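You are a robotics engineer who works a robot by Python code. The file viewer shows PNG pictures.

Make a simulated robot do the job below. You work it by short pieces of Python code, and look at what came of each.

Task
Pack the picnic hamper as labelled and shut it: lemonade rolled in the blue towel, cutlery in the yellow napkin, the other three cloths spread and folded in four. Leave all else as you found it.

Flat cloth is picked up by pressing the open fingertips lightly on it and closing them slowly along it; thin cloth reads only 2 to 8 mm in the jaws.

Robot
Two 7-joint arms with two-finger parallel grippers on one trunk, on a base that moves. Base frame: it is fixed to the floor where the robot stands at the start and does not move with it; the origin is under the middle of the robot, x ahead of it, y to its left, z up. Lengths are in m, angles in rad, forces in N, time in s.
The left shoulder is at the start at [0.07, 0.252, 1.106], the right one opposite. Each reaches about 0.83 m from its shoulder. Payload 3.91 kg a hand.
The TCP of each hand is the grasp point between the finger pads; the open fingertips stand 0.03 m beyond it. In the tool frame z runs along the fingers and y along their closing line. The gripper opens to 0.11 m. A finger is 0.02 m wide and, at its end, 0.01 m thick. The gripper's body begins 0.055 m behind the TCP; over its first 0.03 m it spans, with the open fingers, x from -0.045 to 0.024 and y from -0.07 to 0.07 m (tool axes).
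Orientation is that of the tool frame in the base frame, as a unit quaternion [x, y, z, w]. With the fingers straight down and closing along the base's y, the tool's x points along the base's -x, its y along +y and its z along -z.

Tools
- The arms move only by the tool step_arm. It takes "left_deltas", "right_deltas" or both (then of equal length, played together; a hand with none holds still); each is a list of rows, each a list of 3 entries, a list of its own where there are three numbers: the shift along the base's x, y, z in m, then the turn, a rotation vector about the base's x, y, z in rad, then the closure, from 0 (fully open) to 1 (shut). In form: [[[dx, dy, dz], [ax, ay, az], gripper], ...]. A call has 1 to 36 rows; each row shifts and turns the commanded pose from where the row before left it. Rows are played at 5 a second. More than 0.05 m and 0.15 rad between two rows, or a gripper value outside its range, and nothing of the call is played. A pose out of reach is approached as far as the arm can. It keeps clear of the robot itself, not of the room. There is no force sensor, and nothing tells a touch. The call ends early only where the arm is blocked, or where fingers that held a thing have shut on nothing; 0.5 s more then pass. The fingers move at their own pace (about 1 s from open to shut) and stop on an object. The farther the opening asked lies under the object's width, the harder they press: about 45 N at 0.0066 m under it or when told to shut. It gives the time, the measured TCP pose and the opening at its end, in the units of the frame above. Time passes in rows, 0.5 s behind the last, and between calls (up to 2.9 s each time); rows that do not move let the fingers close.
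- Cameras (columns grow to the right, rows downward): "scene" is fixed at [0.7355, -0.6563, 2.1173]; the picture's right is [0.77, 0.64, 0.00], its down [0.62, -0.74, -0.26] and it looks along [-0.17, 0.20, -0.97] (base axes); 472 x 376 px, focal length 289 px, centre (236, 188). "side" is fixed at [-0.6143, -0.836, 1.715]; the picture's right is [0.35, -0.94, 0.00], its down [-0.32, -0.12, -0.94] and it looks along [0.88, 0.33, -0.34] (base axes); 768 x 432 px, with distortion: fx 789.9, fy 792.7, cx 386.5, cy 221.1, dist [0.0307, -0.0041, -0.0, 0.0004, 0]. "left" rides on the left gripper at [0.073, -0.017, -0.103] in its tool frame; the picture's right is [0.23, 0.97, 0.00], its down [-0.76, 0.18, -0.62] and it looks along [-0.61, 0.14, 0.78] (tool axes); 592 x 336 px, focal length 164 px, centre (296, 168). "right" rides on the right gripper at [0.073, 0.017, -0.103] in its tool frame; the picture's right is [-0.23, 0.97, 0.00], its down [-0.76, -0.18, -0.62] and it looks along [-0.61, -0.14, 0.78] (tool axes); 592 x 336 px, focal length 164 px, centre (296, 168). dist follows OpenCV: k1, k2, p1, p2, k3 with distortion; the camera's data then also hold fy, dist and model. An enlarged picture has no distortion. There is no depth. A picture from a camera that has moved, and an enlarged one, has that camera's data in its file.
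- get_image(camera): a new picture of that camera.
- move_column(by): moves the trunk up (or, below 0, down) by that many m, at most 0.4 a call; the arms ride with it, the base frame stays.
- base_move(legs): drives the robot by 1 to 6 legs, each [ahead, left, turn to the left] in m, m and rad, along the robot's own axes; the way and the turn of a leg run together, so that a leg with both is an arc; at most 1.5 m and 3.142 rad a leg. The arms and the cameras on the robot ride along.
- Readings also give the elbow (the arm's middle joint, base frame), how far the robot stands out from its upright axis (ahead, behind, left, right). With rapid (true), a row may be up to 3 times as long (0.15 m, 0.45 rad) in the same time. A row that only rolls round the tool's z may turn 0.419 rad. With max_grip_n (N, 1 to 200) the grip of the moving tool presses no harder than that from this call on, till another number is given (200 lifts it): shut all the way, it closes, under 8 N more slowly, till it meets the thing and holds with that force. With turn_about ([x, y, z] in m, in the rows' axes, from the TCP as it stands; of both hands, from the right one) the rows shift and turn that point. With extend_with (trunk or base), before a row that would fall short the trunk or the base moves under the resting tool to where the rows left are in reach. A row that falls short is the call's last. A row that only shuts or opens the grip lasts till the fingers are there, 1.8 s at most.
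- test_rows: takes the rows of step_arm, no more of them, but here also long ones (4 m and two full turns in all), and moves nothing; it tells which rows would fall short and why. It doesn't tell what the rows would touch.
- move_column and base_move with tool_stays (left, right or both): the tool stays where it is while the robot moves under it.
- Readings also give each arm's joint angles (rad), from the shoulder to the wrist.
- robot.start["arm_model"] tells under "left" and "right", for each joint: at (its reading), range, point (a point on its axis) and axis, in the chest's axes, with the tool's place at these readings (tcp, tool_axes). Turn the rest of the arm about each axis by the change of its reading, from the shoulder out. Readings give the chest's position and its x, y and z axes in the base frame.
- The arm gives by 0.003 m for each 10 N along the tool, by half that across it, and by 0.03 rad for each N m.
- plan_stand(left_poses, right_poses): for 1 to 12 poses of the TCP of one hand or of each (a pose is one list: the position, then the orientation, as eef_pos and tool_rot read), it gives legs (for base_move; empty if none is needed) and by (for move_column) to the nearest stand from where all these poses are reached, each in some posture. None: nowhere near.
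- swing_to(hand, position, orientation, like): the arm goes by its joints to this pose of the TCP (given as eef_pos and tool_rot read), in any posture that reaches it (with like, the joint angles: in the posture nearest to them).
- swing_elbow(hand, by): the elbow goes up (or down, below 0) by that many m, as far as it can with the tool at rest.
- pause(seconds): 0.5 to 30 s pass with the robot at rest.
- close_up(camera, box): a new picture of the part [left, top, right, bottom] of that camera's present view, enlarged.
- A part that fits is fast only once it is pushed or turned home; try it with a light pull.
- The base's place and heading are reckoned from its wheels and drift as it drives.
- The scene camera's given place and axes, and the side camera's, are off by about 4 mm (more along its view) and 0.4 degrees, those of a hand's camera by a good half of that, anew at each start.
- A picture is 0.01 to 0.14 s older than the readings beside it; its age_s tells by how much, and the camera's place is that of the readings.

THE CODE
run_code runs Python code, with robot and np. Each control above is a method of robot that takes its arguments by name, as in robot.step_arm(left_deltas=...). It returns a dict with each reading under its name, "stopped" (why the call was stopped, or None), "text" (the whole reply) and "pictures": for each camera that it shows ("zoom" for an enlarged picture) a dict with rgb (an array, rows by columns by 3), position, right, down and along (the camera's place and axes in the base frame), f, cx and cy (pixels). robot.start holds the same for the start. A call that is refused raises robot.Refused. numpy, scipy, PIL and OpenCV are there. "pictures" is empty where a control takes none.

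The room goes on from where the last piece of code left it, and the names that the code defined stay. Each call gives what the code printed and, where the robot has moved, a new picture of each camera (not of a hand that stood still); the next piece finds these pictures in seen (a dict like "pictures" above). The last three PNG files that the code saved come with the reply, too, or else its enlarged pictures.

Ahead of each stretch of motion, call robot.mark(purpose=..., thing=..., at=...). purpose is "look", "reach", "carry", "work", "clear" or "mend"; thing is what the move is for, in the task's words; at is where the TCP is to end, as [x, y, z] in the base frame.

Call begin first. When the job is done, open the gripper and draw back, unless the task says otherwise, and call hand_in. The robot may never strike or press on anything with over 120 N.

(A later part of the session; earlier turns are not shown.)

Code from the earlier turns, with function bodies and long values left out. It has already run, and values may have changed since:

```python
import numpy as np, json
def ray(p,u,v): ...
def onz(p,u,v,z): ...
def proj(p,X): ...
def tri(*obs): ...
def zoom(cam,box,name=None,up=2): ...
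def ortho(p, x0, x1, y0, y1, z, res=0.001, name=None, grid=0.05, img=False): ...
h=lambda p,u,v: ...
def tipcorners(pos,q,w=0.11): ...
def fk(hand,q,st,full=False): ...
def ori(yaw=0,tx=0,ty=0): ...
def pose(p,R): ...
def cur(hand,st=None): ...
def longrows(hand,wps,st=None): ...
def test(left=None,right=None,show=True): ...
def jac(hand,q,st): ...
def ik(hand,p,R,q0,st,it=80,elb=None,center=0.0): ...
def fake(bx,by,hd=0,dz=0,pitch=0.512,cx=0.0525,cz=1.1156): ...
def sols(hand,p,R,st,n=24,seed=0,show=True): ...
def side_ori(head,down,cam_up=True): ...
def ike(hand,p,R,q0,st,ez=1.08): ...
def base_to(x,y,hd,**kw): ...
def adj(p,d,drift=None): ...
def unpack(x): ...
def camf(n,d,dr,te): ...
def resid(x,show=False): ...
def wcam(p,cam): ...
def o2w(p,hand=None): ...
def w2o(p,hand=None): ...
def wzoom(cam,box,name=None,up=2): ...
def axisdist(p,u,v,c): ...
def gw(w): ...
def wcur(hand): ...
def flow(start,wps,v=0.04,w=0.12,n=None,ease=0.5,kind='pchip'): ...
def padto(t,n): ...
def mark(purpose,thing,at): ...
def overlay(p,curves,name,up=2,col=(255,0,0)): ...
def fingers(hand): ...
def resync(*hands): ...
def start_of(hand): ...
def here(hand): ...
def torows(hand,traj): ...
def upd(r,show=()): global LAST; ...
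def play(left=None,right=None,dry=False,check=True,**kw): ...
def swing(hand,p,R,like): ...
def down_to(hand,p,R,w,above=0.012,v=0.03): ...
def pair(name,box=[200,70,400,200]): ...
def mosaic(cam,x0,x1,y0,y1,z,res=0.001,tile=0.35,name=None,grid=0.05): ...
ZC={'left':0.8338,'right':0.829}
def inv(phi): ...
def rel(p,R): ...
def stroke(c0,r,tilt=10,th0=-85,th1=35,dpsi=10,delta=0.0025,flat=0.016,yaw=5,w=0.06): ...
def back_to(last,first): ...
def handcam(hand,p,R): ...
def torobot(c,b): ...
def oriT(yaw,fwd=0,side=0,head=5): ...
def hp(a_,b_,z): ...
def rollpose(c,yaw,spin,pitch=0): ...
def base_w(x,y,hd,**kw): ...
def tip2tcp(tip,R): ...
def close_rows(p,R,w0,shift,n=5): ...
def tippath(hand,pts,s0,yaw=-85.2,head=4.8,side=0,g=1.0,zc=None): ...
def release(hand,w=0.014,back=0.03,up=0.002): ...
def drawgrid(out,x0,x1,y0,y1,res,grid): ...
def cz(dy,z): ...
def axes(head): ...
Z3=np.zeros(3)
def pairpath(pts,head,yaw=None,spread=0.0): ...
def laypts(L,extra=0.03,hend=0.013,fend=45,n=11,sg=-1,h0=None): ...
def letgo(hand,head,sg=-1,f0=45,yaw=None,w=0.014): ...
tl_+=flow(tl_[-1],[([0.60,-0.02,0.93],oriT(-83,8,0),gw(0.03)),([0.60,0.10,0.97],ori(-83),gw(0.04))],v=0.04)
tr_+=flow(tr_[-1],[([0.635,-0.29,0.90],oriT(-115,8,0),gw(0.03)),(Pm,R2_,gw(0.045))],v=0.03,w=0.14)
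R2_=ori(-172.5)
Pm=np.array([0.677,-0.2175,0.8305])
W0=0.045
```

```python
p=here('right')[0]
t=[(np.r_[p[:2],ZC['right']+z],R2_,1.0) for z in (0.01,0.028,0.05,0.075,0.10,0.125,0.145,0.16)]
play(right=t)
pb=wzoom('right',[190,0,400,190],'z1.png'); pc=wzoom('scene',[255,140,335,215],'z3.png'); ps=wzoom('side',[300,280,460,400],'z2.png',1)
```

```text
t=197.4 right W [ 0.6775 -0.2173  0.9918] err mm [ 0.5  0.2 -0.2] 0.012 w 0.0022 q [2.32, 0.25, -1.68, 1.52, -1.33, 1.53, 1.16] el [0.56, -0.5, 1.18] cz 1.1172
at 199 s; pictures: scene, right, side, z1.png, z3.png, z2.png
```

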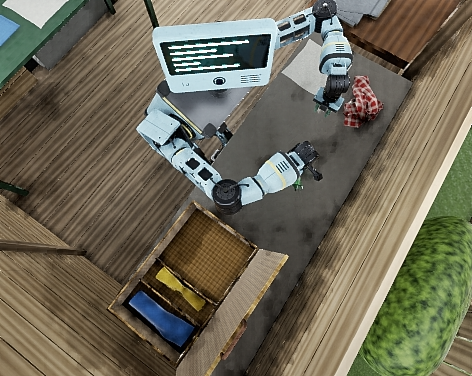

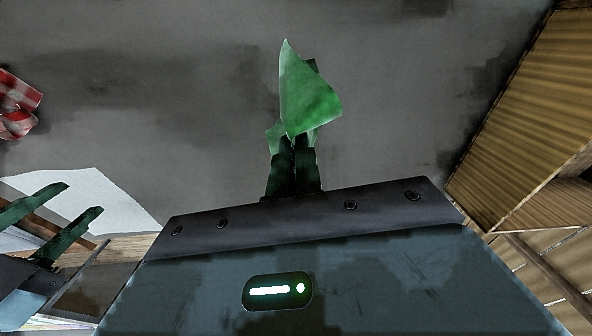

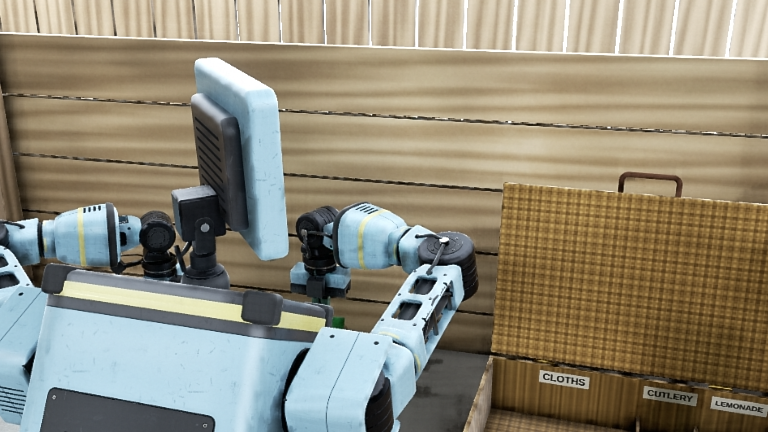

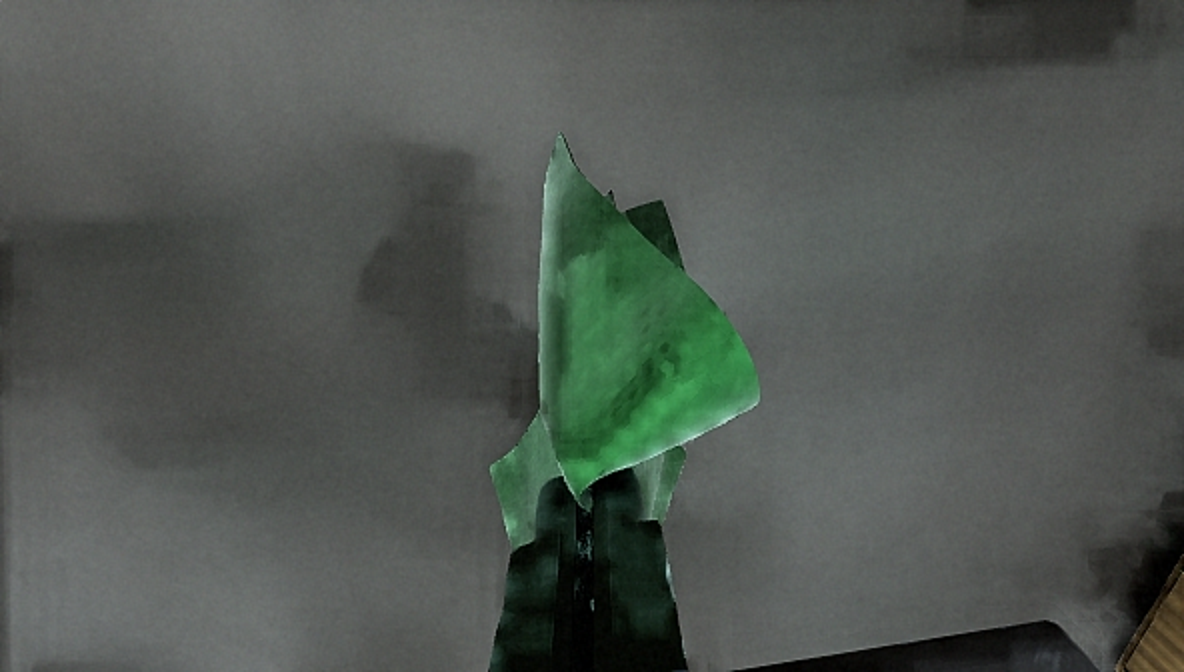

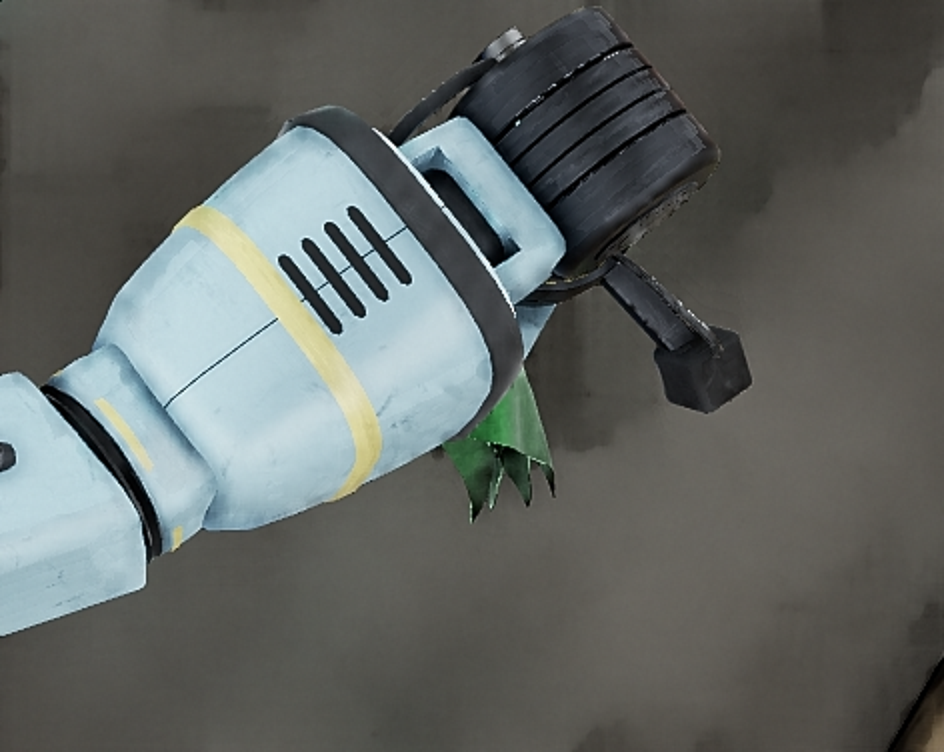

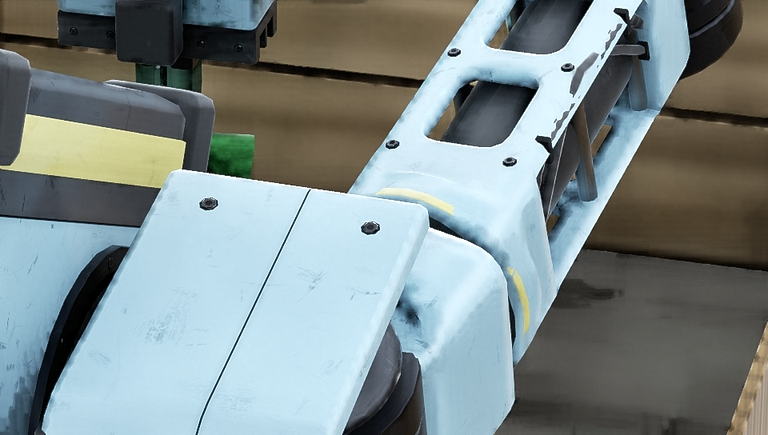

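```python
t=flow(here('right'),[([0.75,-0.20,ZC['right']+0.16],ori(-86),1)],v=0.02,w=0.12)
play(right=t)
pb=wzoom('right',[190,0,400,190],'z1.png'); pc=wzoom('scene',[270,145,340,205],'z3.png'); ps=wzoom('side',[300,280,460,400],'z2.png',1)
```

```text
t=202.1 right W [ 0.7503 -0.1996  0.9916] err mm [ 0.3  0.4 -0.4] 0.010 w 0.0022 q [2.23, 0.09, -1.6, 1.09, -1.43, 1.63, -0.59] el [0.57, -0.44, 1.16] cz 1.1172
at 203 s; pictures: scene, right, side, z1.png, z3.png, z2.png
```

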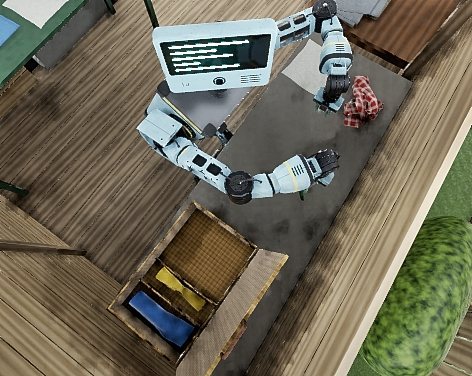

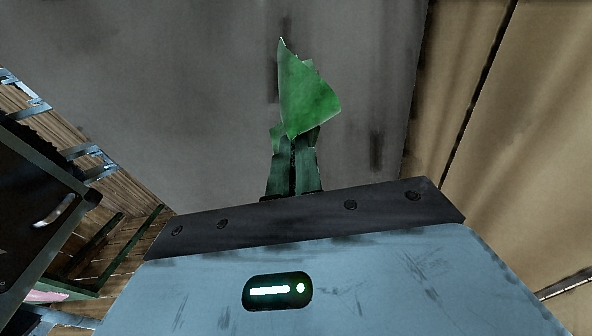

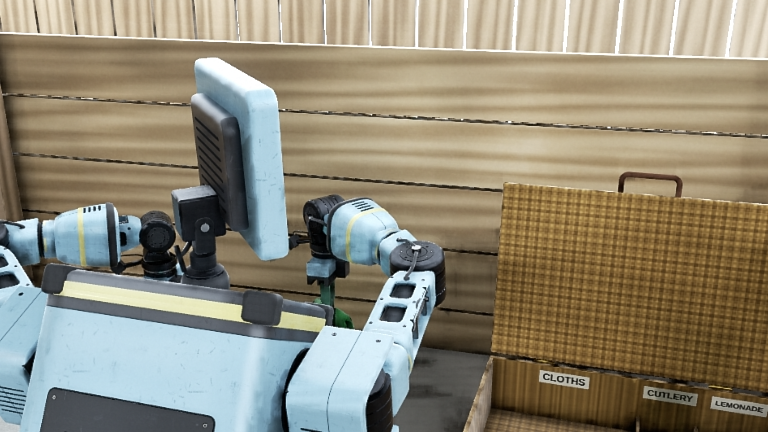

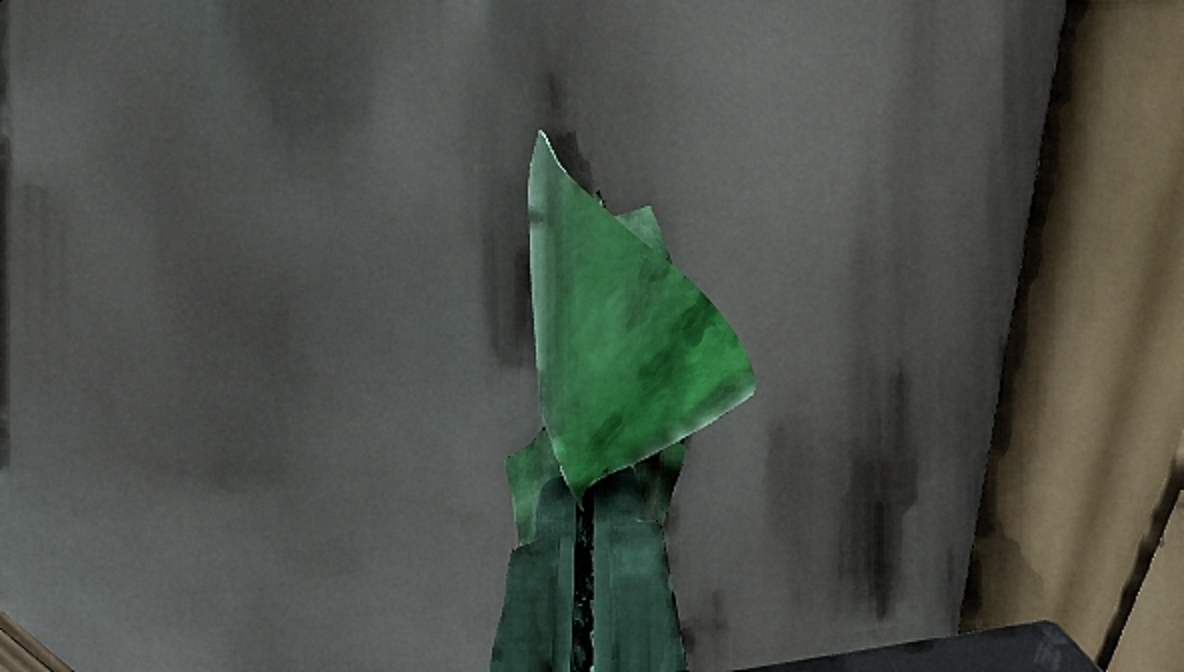

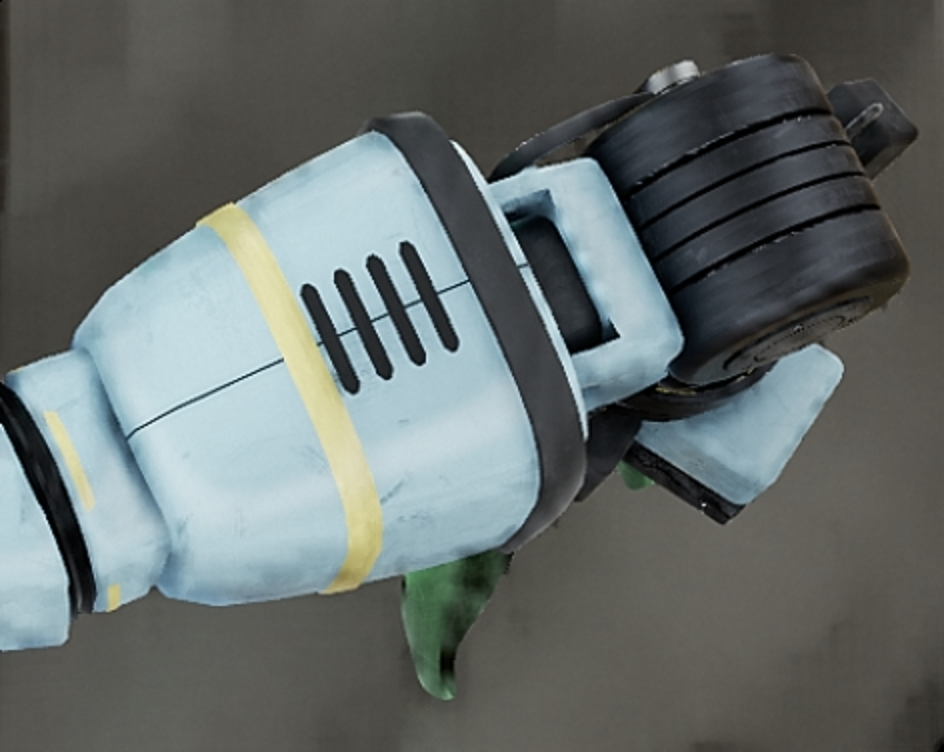

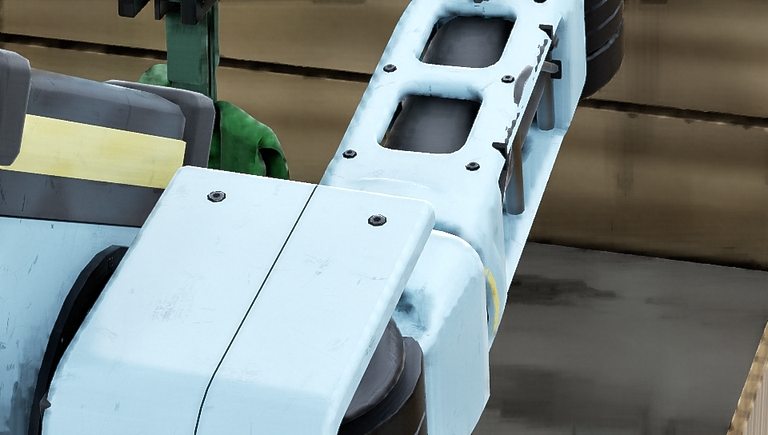

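```python
def onepath(hand,pts,head,yaw=None,side=0):
    e1,e2=axes(head); p,R,_=here(hand); tip=p+R.apply([0,0,0.03]); o=[]
    for d,c,z,f in pts:
        Q=oriT(head-90 if yaw is None else yaw,f,side,head); T=tip+e1*d+e2*c; T[2]=ZC[hand]-0.03+z
        o.append((tip2tcp(T,Q),Q,1.0))
    return o
lp=laypts(0.135,0.04,fend=40,n=12,h0=0.155)
play(right=onepath('right',lp,4))
pb=wzoom('right',[220,20,440,190],'z1.png'); Ms=mosaic('scene',0.52,0.78,-0.33,-0.07,0.808,res=0.0004,name='z2.png',grid=0.01)
```

```text
t=205.8 right W [ 0.557  -0.2135  0.8372] err mm [ 0.8  0.1 -0.7] 0.013 w 0.0022 q [2.09, 0.13, -2.04, 2.22, -2.43, 1.61, 0.65] el [0.58, -0.46, 1.1] cz 1.1172
at 206 s; pictures: scene, right, side, z1.png, z2.png
```

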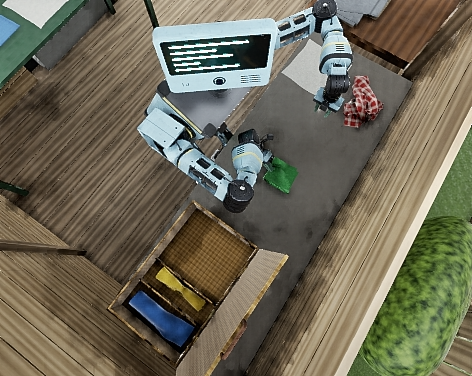

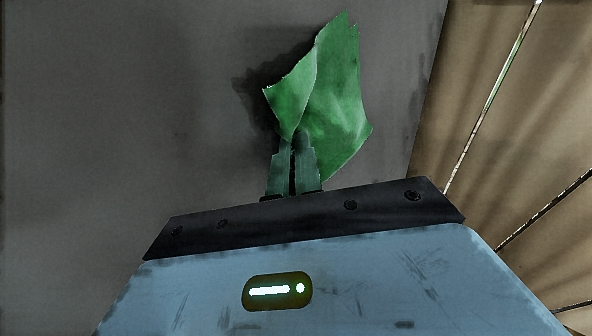

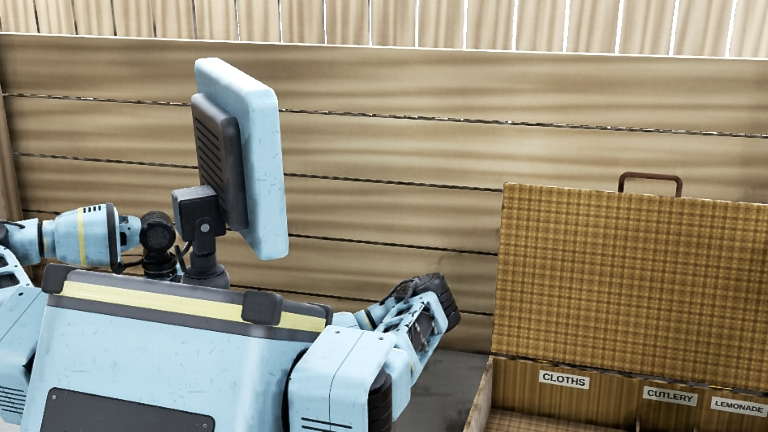

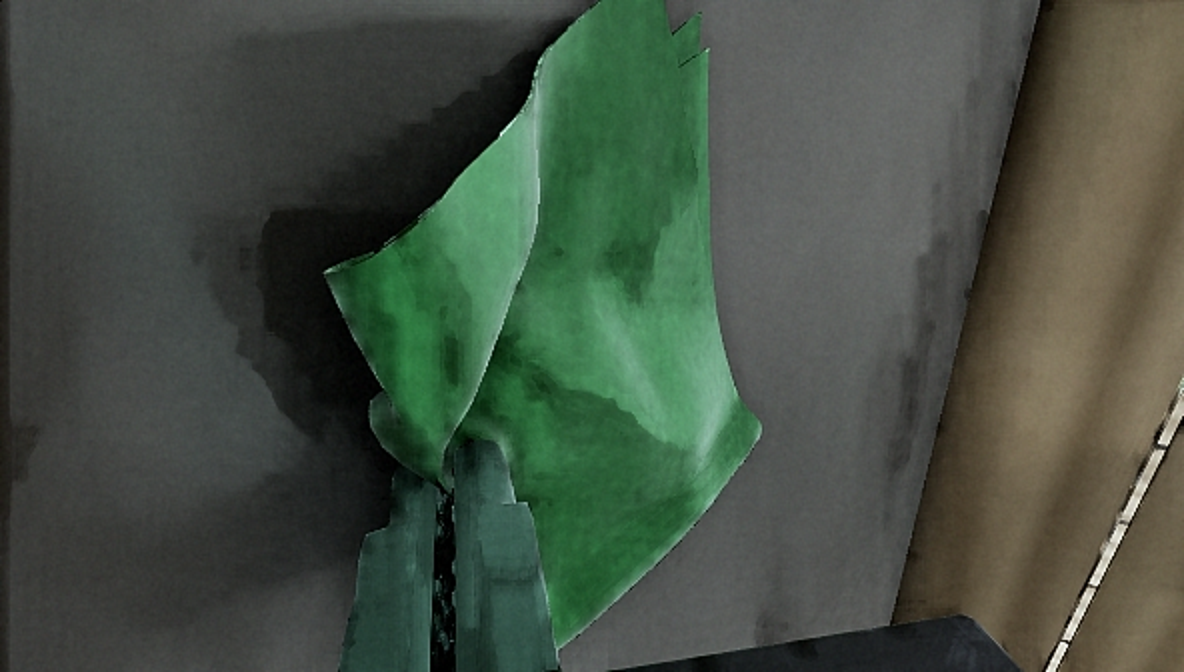

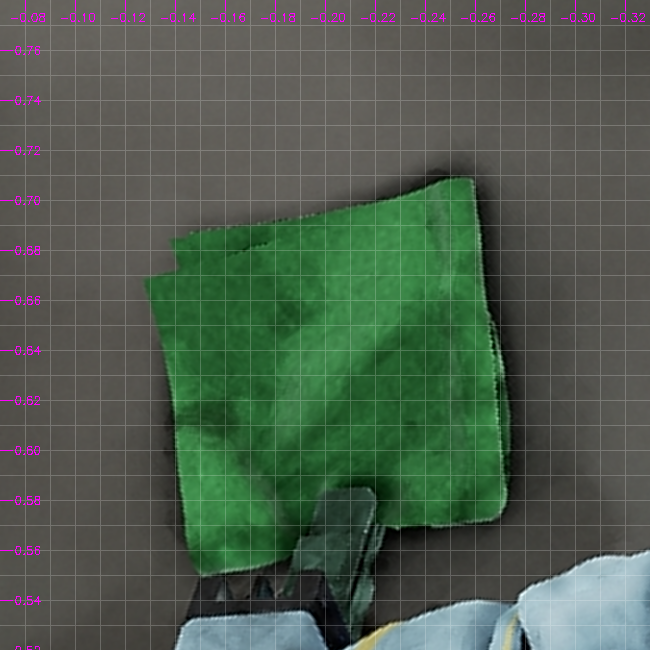

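```python
tr_=letgo('right',4,f0=40)
HG=9; RL=oriT(HG-90,0,-16,HG); RR=oriT(HG-90,0,26,HG)
tr_+=flow(tr_[-1],[(tip2tcp([0.58,-0.27,0.86],RR),RR,gw(0.036))],n=6)
tl_=flow(here('left'),[(tip2tcp([0.56,-0.135,0.865],RL),RL,gw(0.036))],n=len(tr_))
tl_=[here('left')]*2+tl_; 
mark('reach','green cloth',[0.58,-0.27,0.83])
play(left=tl_,right=tr_)
Ms=mosaic('scene',0.50,0.76,-0.33,-0.07,0.808,res=0.0004,name='z1.png',grid=0.01)
Ml=mosaic('left',0.50,0.76,-0.33,-0.07,0.808,res=0.0004,name='z2.png',grid=0.01)
Mr=mosaic('right',0.50,0.76,-0.33,-0.07,0.808,res=0.0004,name='z3.png',grid=0.01)
```

```text
t=209.7 left W [ 0.5581 -0.1265  0.8937] err mm [-0.6  0.3 -0.1] 0.002 w 0.0374 q [2.23, 0.63, -1.83, 2.17, 1.55, -1.08, 0.07] el [0.49, 0.23, 1.14] cz 1.1165
t=209.7 right W [ 0.5814 -0.2828  0.8861] err mm [-0.6  0.2 -0.8] 0.008 w 0.0362 q [2.0, 0.76, -1.66, 2.11, -1.54, 1.05, -0.37] el [0.51, -0.65, 1.08] cz 1.1165
at 210 s; pictures: scene, right, left, side, z1.png, z2.png, z3.png
```

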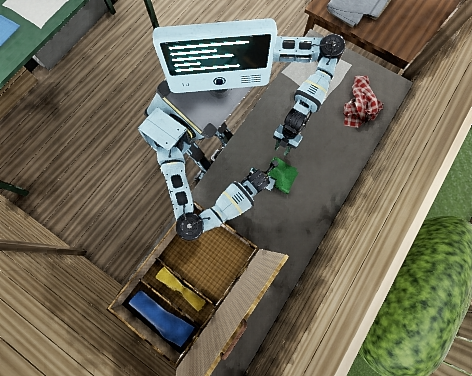

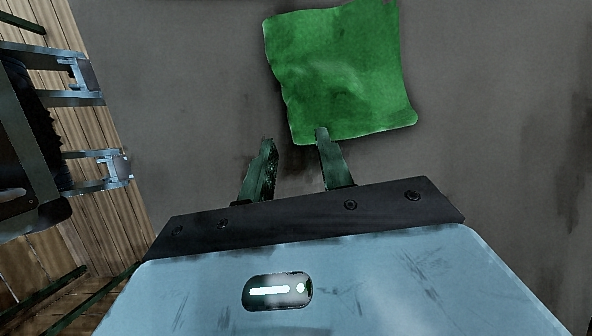

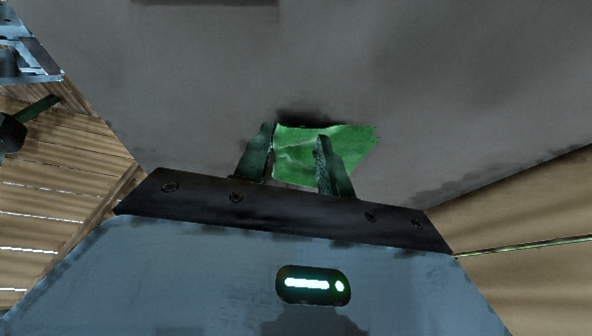

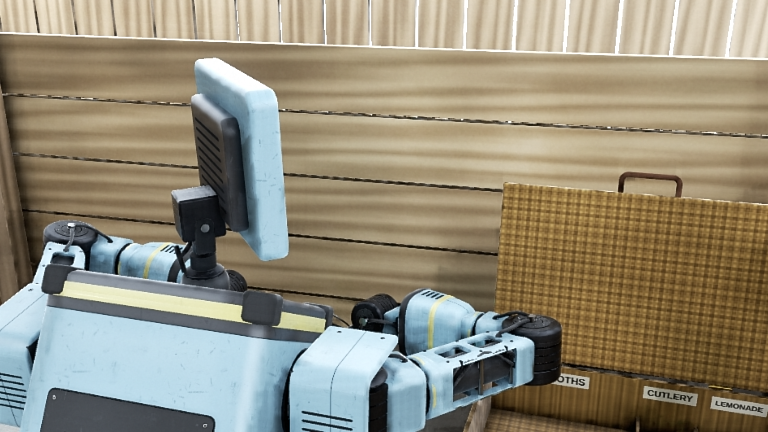

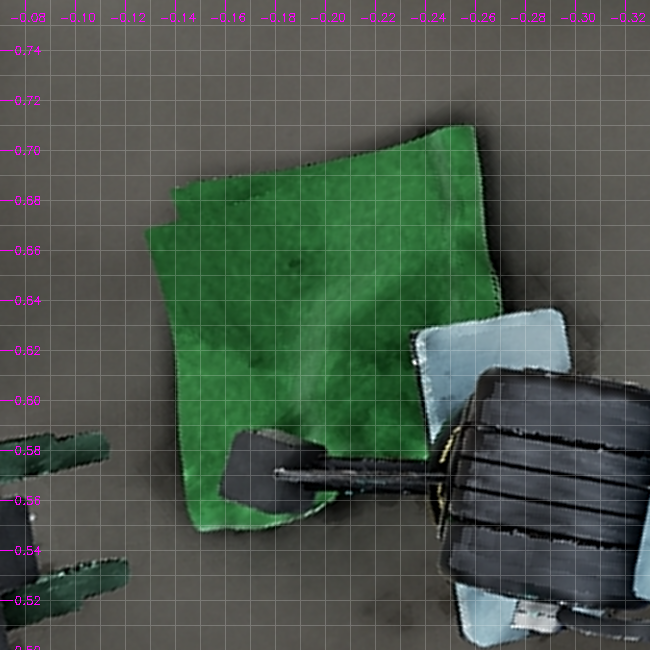

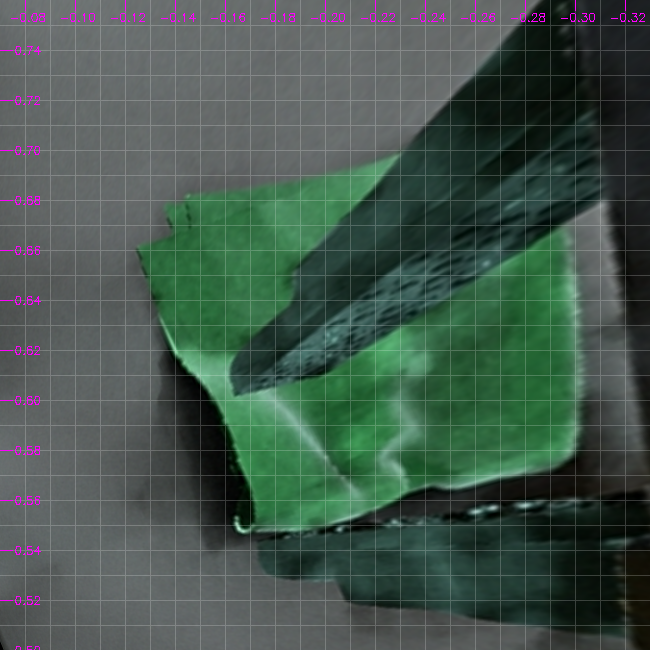

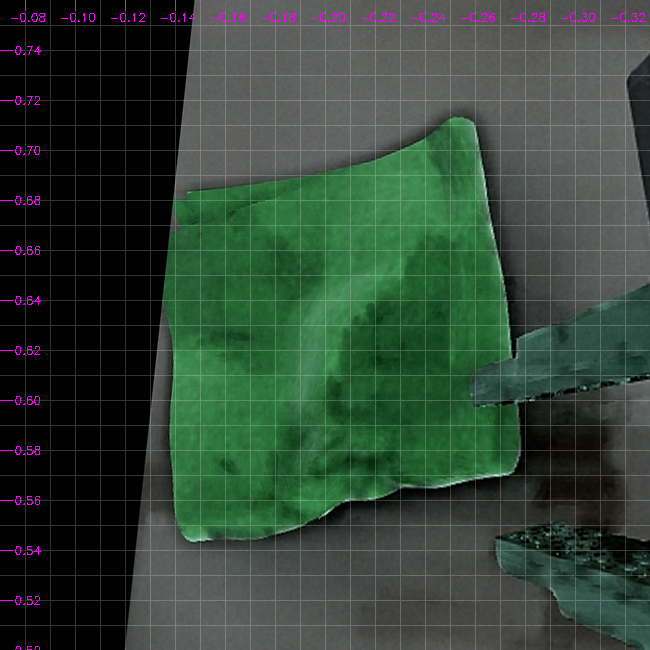

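```python
pa=wzoom('left',[255,105,395,200],'z1.png'); pb=wzoom('right',[230,0,450,170],'z2.png'); pc=wzoom('scene',[258,155,308,200],'z3.png')
```

```text
at 210 s; pictures: z1.png, z2.png, z3.png
```

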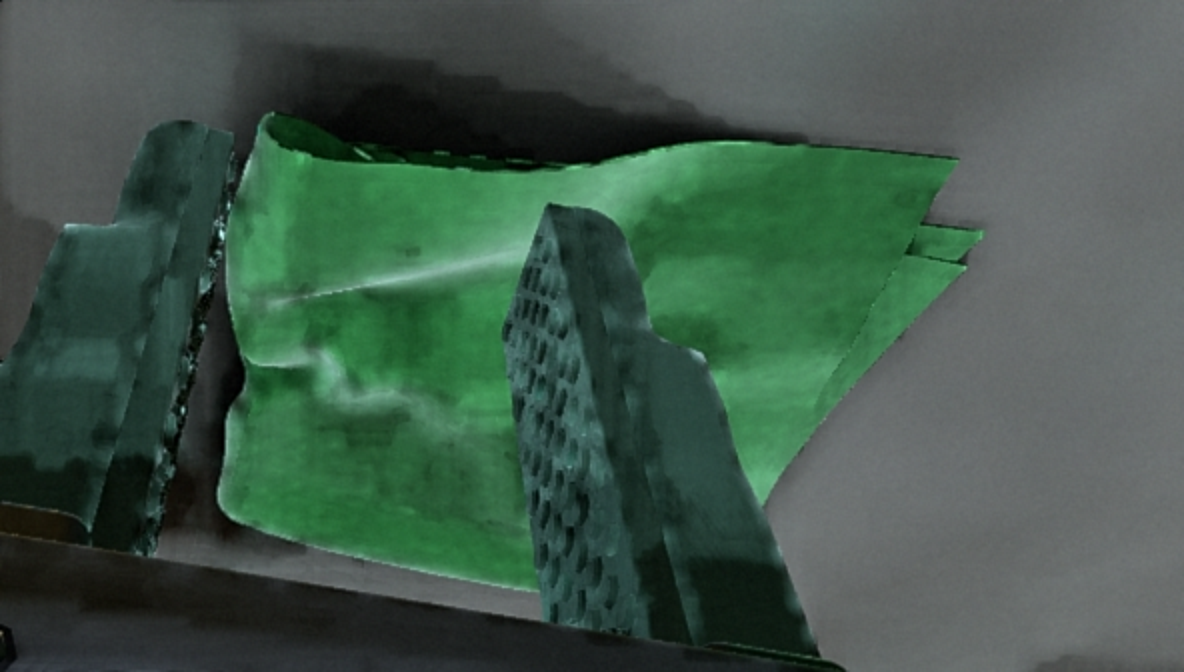

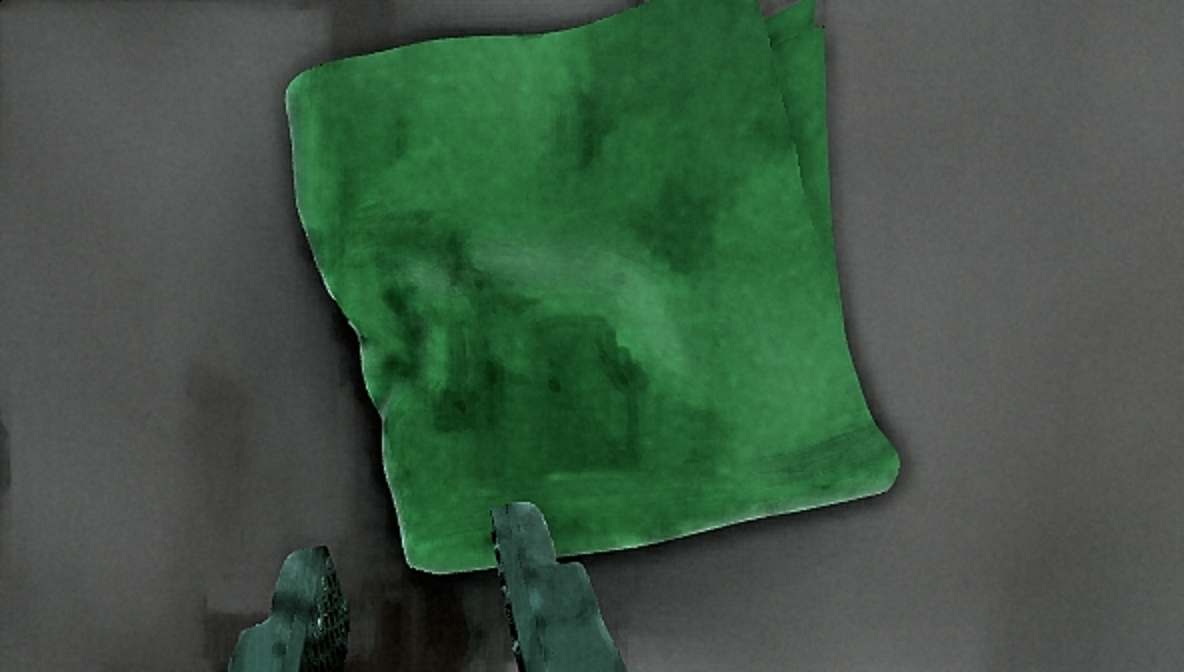

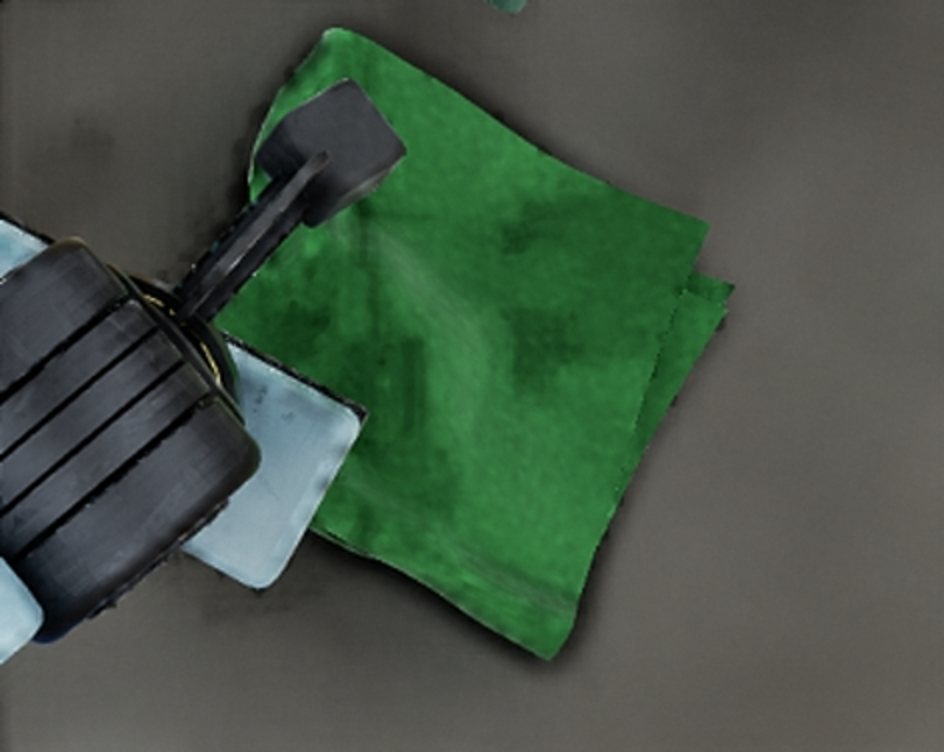

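```python
HG=12; g1_,g2_=axes(HG); RL=oriT(HG-90,0,-16,HG); RR=oriT(HG-90,0,26,HG); W0=0.036
def tipz(hand,side,layers=0.0015,press=0.002): return ZC[hand]-0.03+0.008*abs(np.sin(np.radians(side)))+layers-press
pL=tip2tcp(np.r_[(np.array([0.547,-0.165,0])+g1_*(W0/2-0.002))[:2],tipz('left',16)],RL)
pR=tip2tcp(np.r_[(np.array([0.569,-0.262,0])+g1_*(W0/2-0.002))[:2],tipz('right',26)],RR)
tl_=down_to('left',pL,RL,W0,above=0.02,v=0.02); tr_=down_to('right',pR,RR,W0,above=0.02,v=0.02)
n=max(len(tl_),len(tr_)); tl_=[here('left')]*(n-len(tl_))+tl_; tr_=[here('right')]*(n-len(tr_))+tr_
if play(left=tl_,right=tr_,dry=True):
    play(left=tl_,right=tr_)
    pa,pb=pair('z1.png',[220,60,400,190])
```

```text
5 rows: every row is in reach
t=211.2 left W [ 0.5604 -0.1539  0.8349] err mm [-0.6 -0.3  0.6] 0.003 w 0.0346 q [2.12, 0.52, -1.9, 2.1, 1.38, -1.01, 0.22] el [0.51, 0.2, 1.11] cz 1.1163
t=211.2 right W [ 0.5871 -0.2707  0.8338] err mm [-0.3  0.9  1.9] 0.008 w 0.036 q [1.9, 0.69, -1.7, 2.02, -1.61, 1.0, -0.46] el [0.52, -0.64, 1.05] cz 1.1163
at 211 s; pictures: scene, right, left, side, z1.png
```

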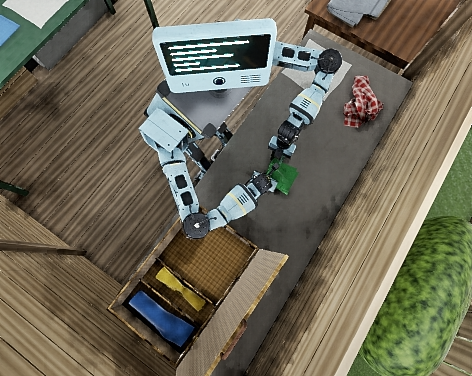

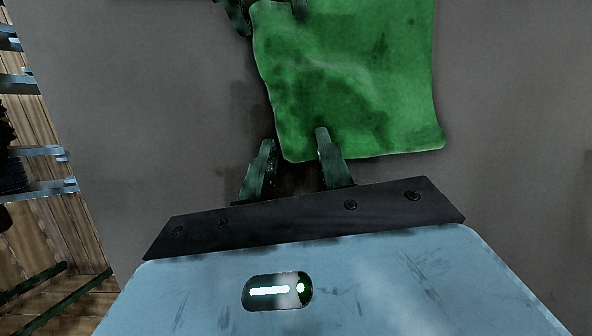

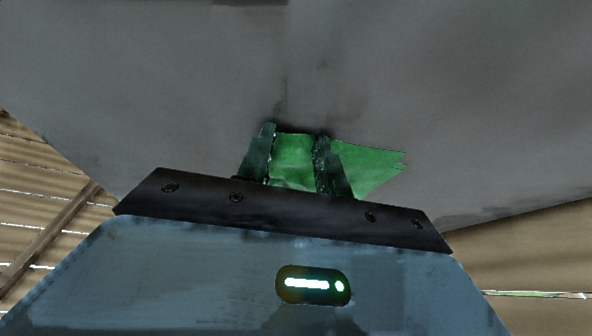

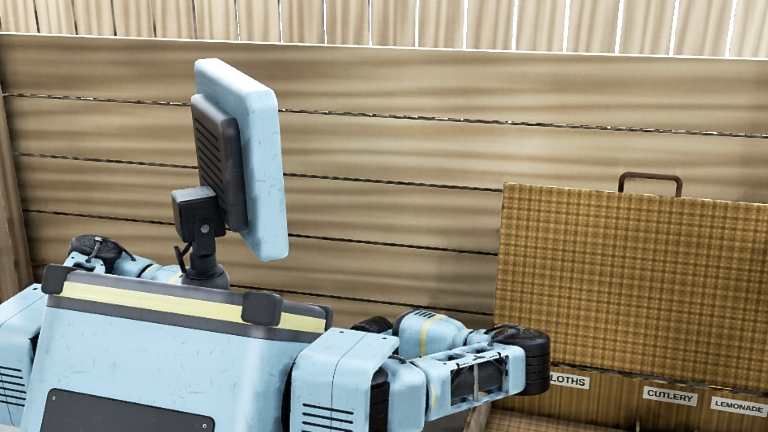

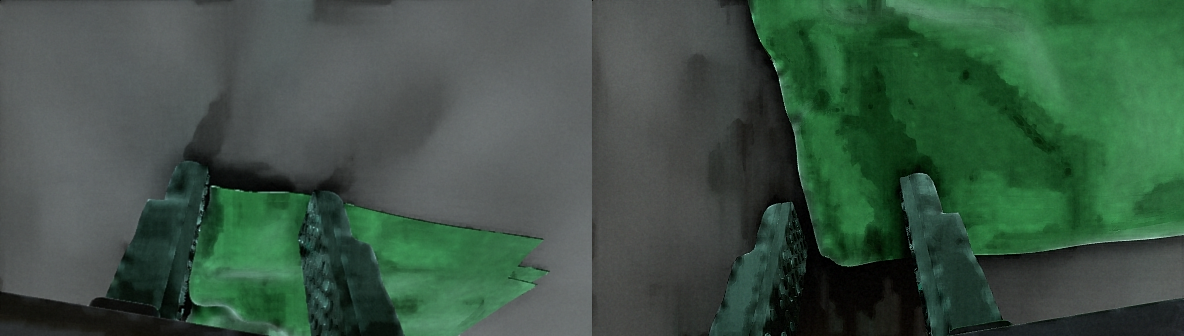

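```python
pL2=pL-g2_*0.005+[0,0,-0.0018]
tl_=[(pL+[0,0,0.005],RL,gw(W0)),(pL2+[0,0,0.006],RL,gw(W0)),(pL2,RL,gw(W0)),(pL2,RL,gw(W0))]+close_rows(pL2,RL,W0,Z3,5)
tr_=[(pR,RR,gw(W0))]*4+close_rows(pR,RR,W0,Z3,5)
play(left=tl_,right=tr_,max_grip_n=35)
pa,pb=pair('z1.png',[220,60,400,190]); pb=wzoom('right',[210,0,450,180],'z2.png')
```

```text
t=215.3 left W [ 0.5622 -0.1586  0.8355] err mm [ 0.2 -0.1  3. ] 0.009 w 0.0032 q [2.12, 0.5, -1.9, 2.09, 1.37, -1.01, 0.22] el [0.52, 0.19, 1.11] cz 1.1169
t=215.3 right W [ 0.5871 -0.2711  0.8341] err mm [-0.3  0.5  2.2] 0.004 w 0.0029 q [1.92, 0.7, -1.71, 2.01, -1.6, 0.99, -0.46] el [0.52, -0.64, 1.06] cz 1.1169
at 215 s; pictures: scene, right, left, side, z1.png, z2.png
```

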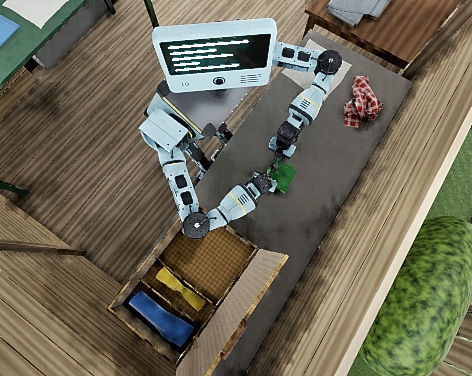

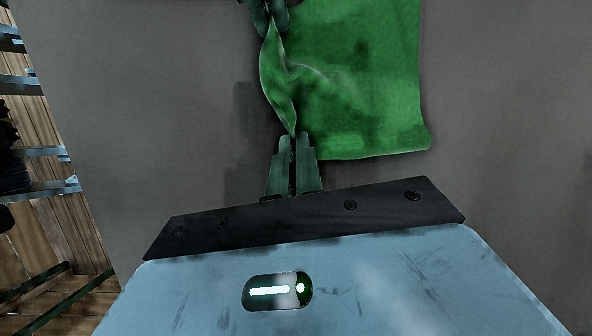

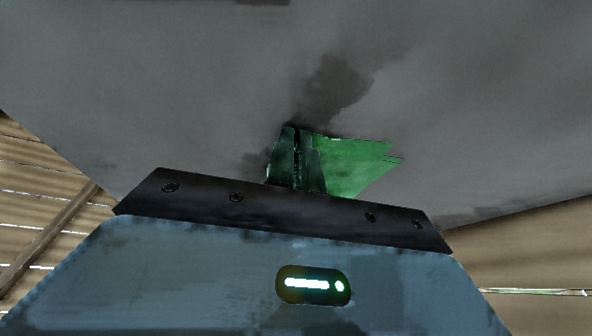

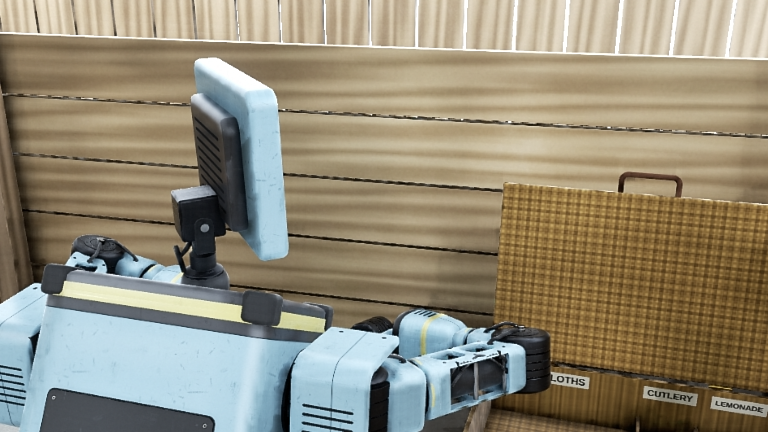

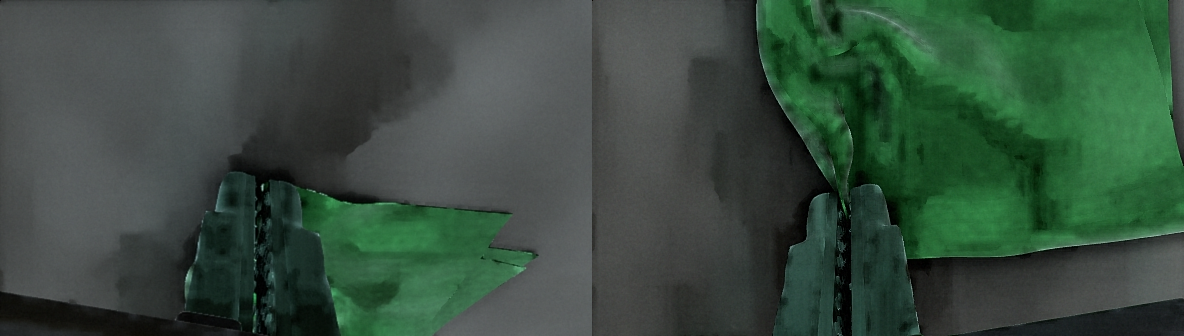

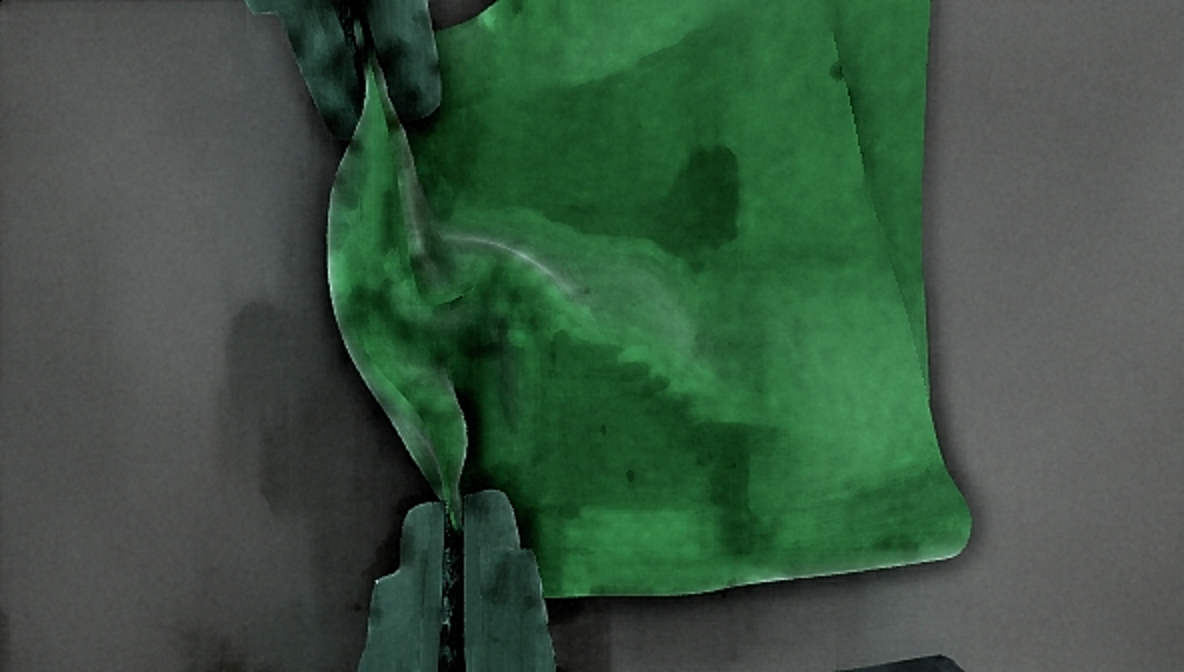

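```python
def tipof(hand):
    p,R,_=here(hand); return p+R.apply([0,0,0.03])
def duo(c,head,span,fwd=0,sl=-16,sr=26,g=1.0):
    "both hands on a crease: centre of the fingertips c (z over the true table), heading, span"
    e1,e2=axes(head); out=[]
    for h_,sg,sd in(('left',1,sl),('right',-1,sr)):
        Q=oriT(head-90,fwd,sd,head); T=np.array(c,float)+e2*sg*span/2; T[2]=tipz(h_,sd,0,0)+c[2]
        out.append((tip2tcp(T,Q),Q,g))
    return out
def duoplay(seq,**kw): return play(left=[a_[0] for a_ in seq],right=[a_[1] for a_ in seq],**kw)
def duoline(a_,b_,n,ease=0.5):
    "a_,b_: (c,head,span,fwd,sl,sr)"
    u=np.arange(1,n+1)/n; u=(1-ease*0.6)*u+ease*0.6*(u*u*(3-2*u))
    return [duo(np.array(a_[0])+(np.array(b_[0])-a_[0])*t_,*[a_[k]+(b_[k]-a_[k])*t_ for k in range(1,len(a_))]) for t_ in u]
tL,tR=tipof('left'),tipof('right'); c0=(tL+tR)/2; sp=np.linalg.norm((tL-tR)[:2]); hd0=np.degrees(np.arctan2(tR[0]-tL[0],tL[1]-tR[1])); print(c0,sp,hd0)
A0=([c0[0],c0[1],0.0],hd0,sp,0,-16,26); A1=([c0[0]+0.05,c0[1],0.15],5,sp+0.008,0,-16,26)
mark('carry','green cloth',hp(0.17,0.21,0.85))
duoplay(duoline(A0,A1,9))
pb=wzoom('right',[190,0,420,180],'z2.png'); pa=wzoom('left',[200,60,400,190],'z1.png'); pc=wzoom('scene',[250,150,320,210],'z3.png')
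```

```text
[ 0.57417014 -0.21261878  0.80435603] 0.09446404742180113 12.819950418740751
t=217.5 left W [ 0.6185 -0.1532  0.9843] err mm [-0.5  0.1 -0.5] 0.005 w 0.0032 q [2.32, 0.51, -1.69, 1.88, 1.83, -1.23, -0.19] el [0.51, 0.19, 1.18] cz 1.1184
t=217.5 right W [ 0.6297 -0.2764  0.9814] err mm [-0.1  0.3 -1. ] 0.008 w 0.0027 q [2.15, 0.7, -1.54, 1.95, -1.32, 1.2, -0.4] el [0.52, -0.64, 1.13] cz 1.1184
at 219 s; pictures: scene, right, left, side, z2.png, z1.png, z3.png
```

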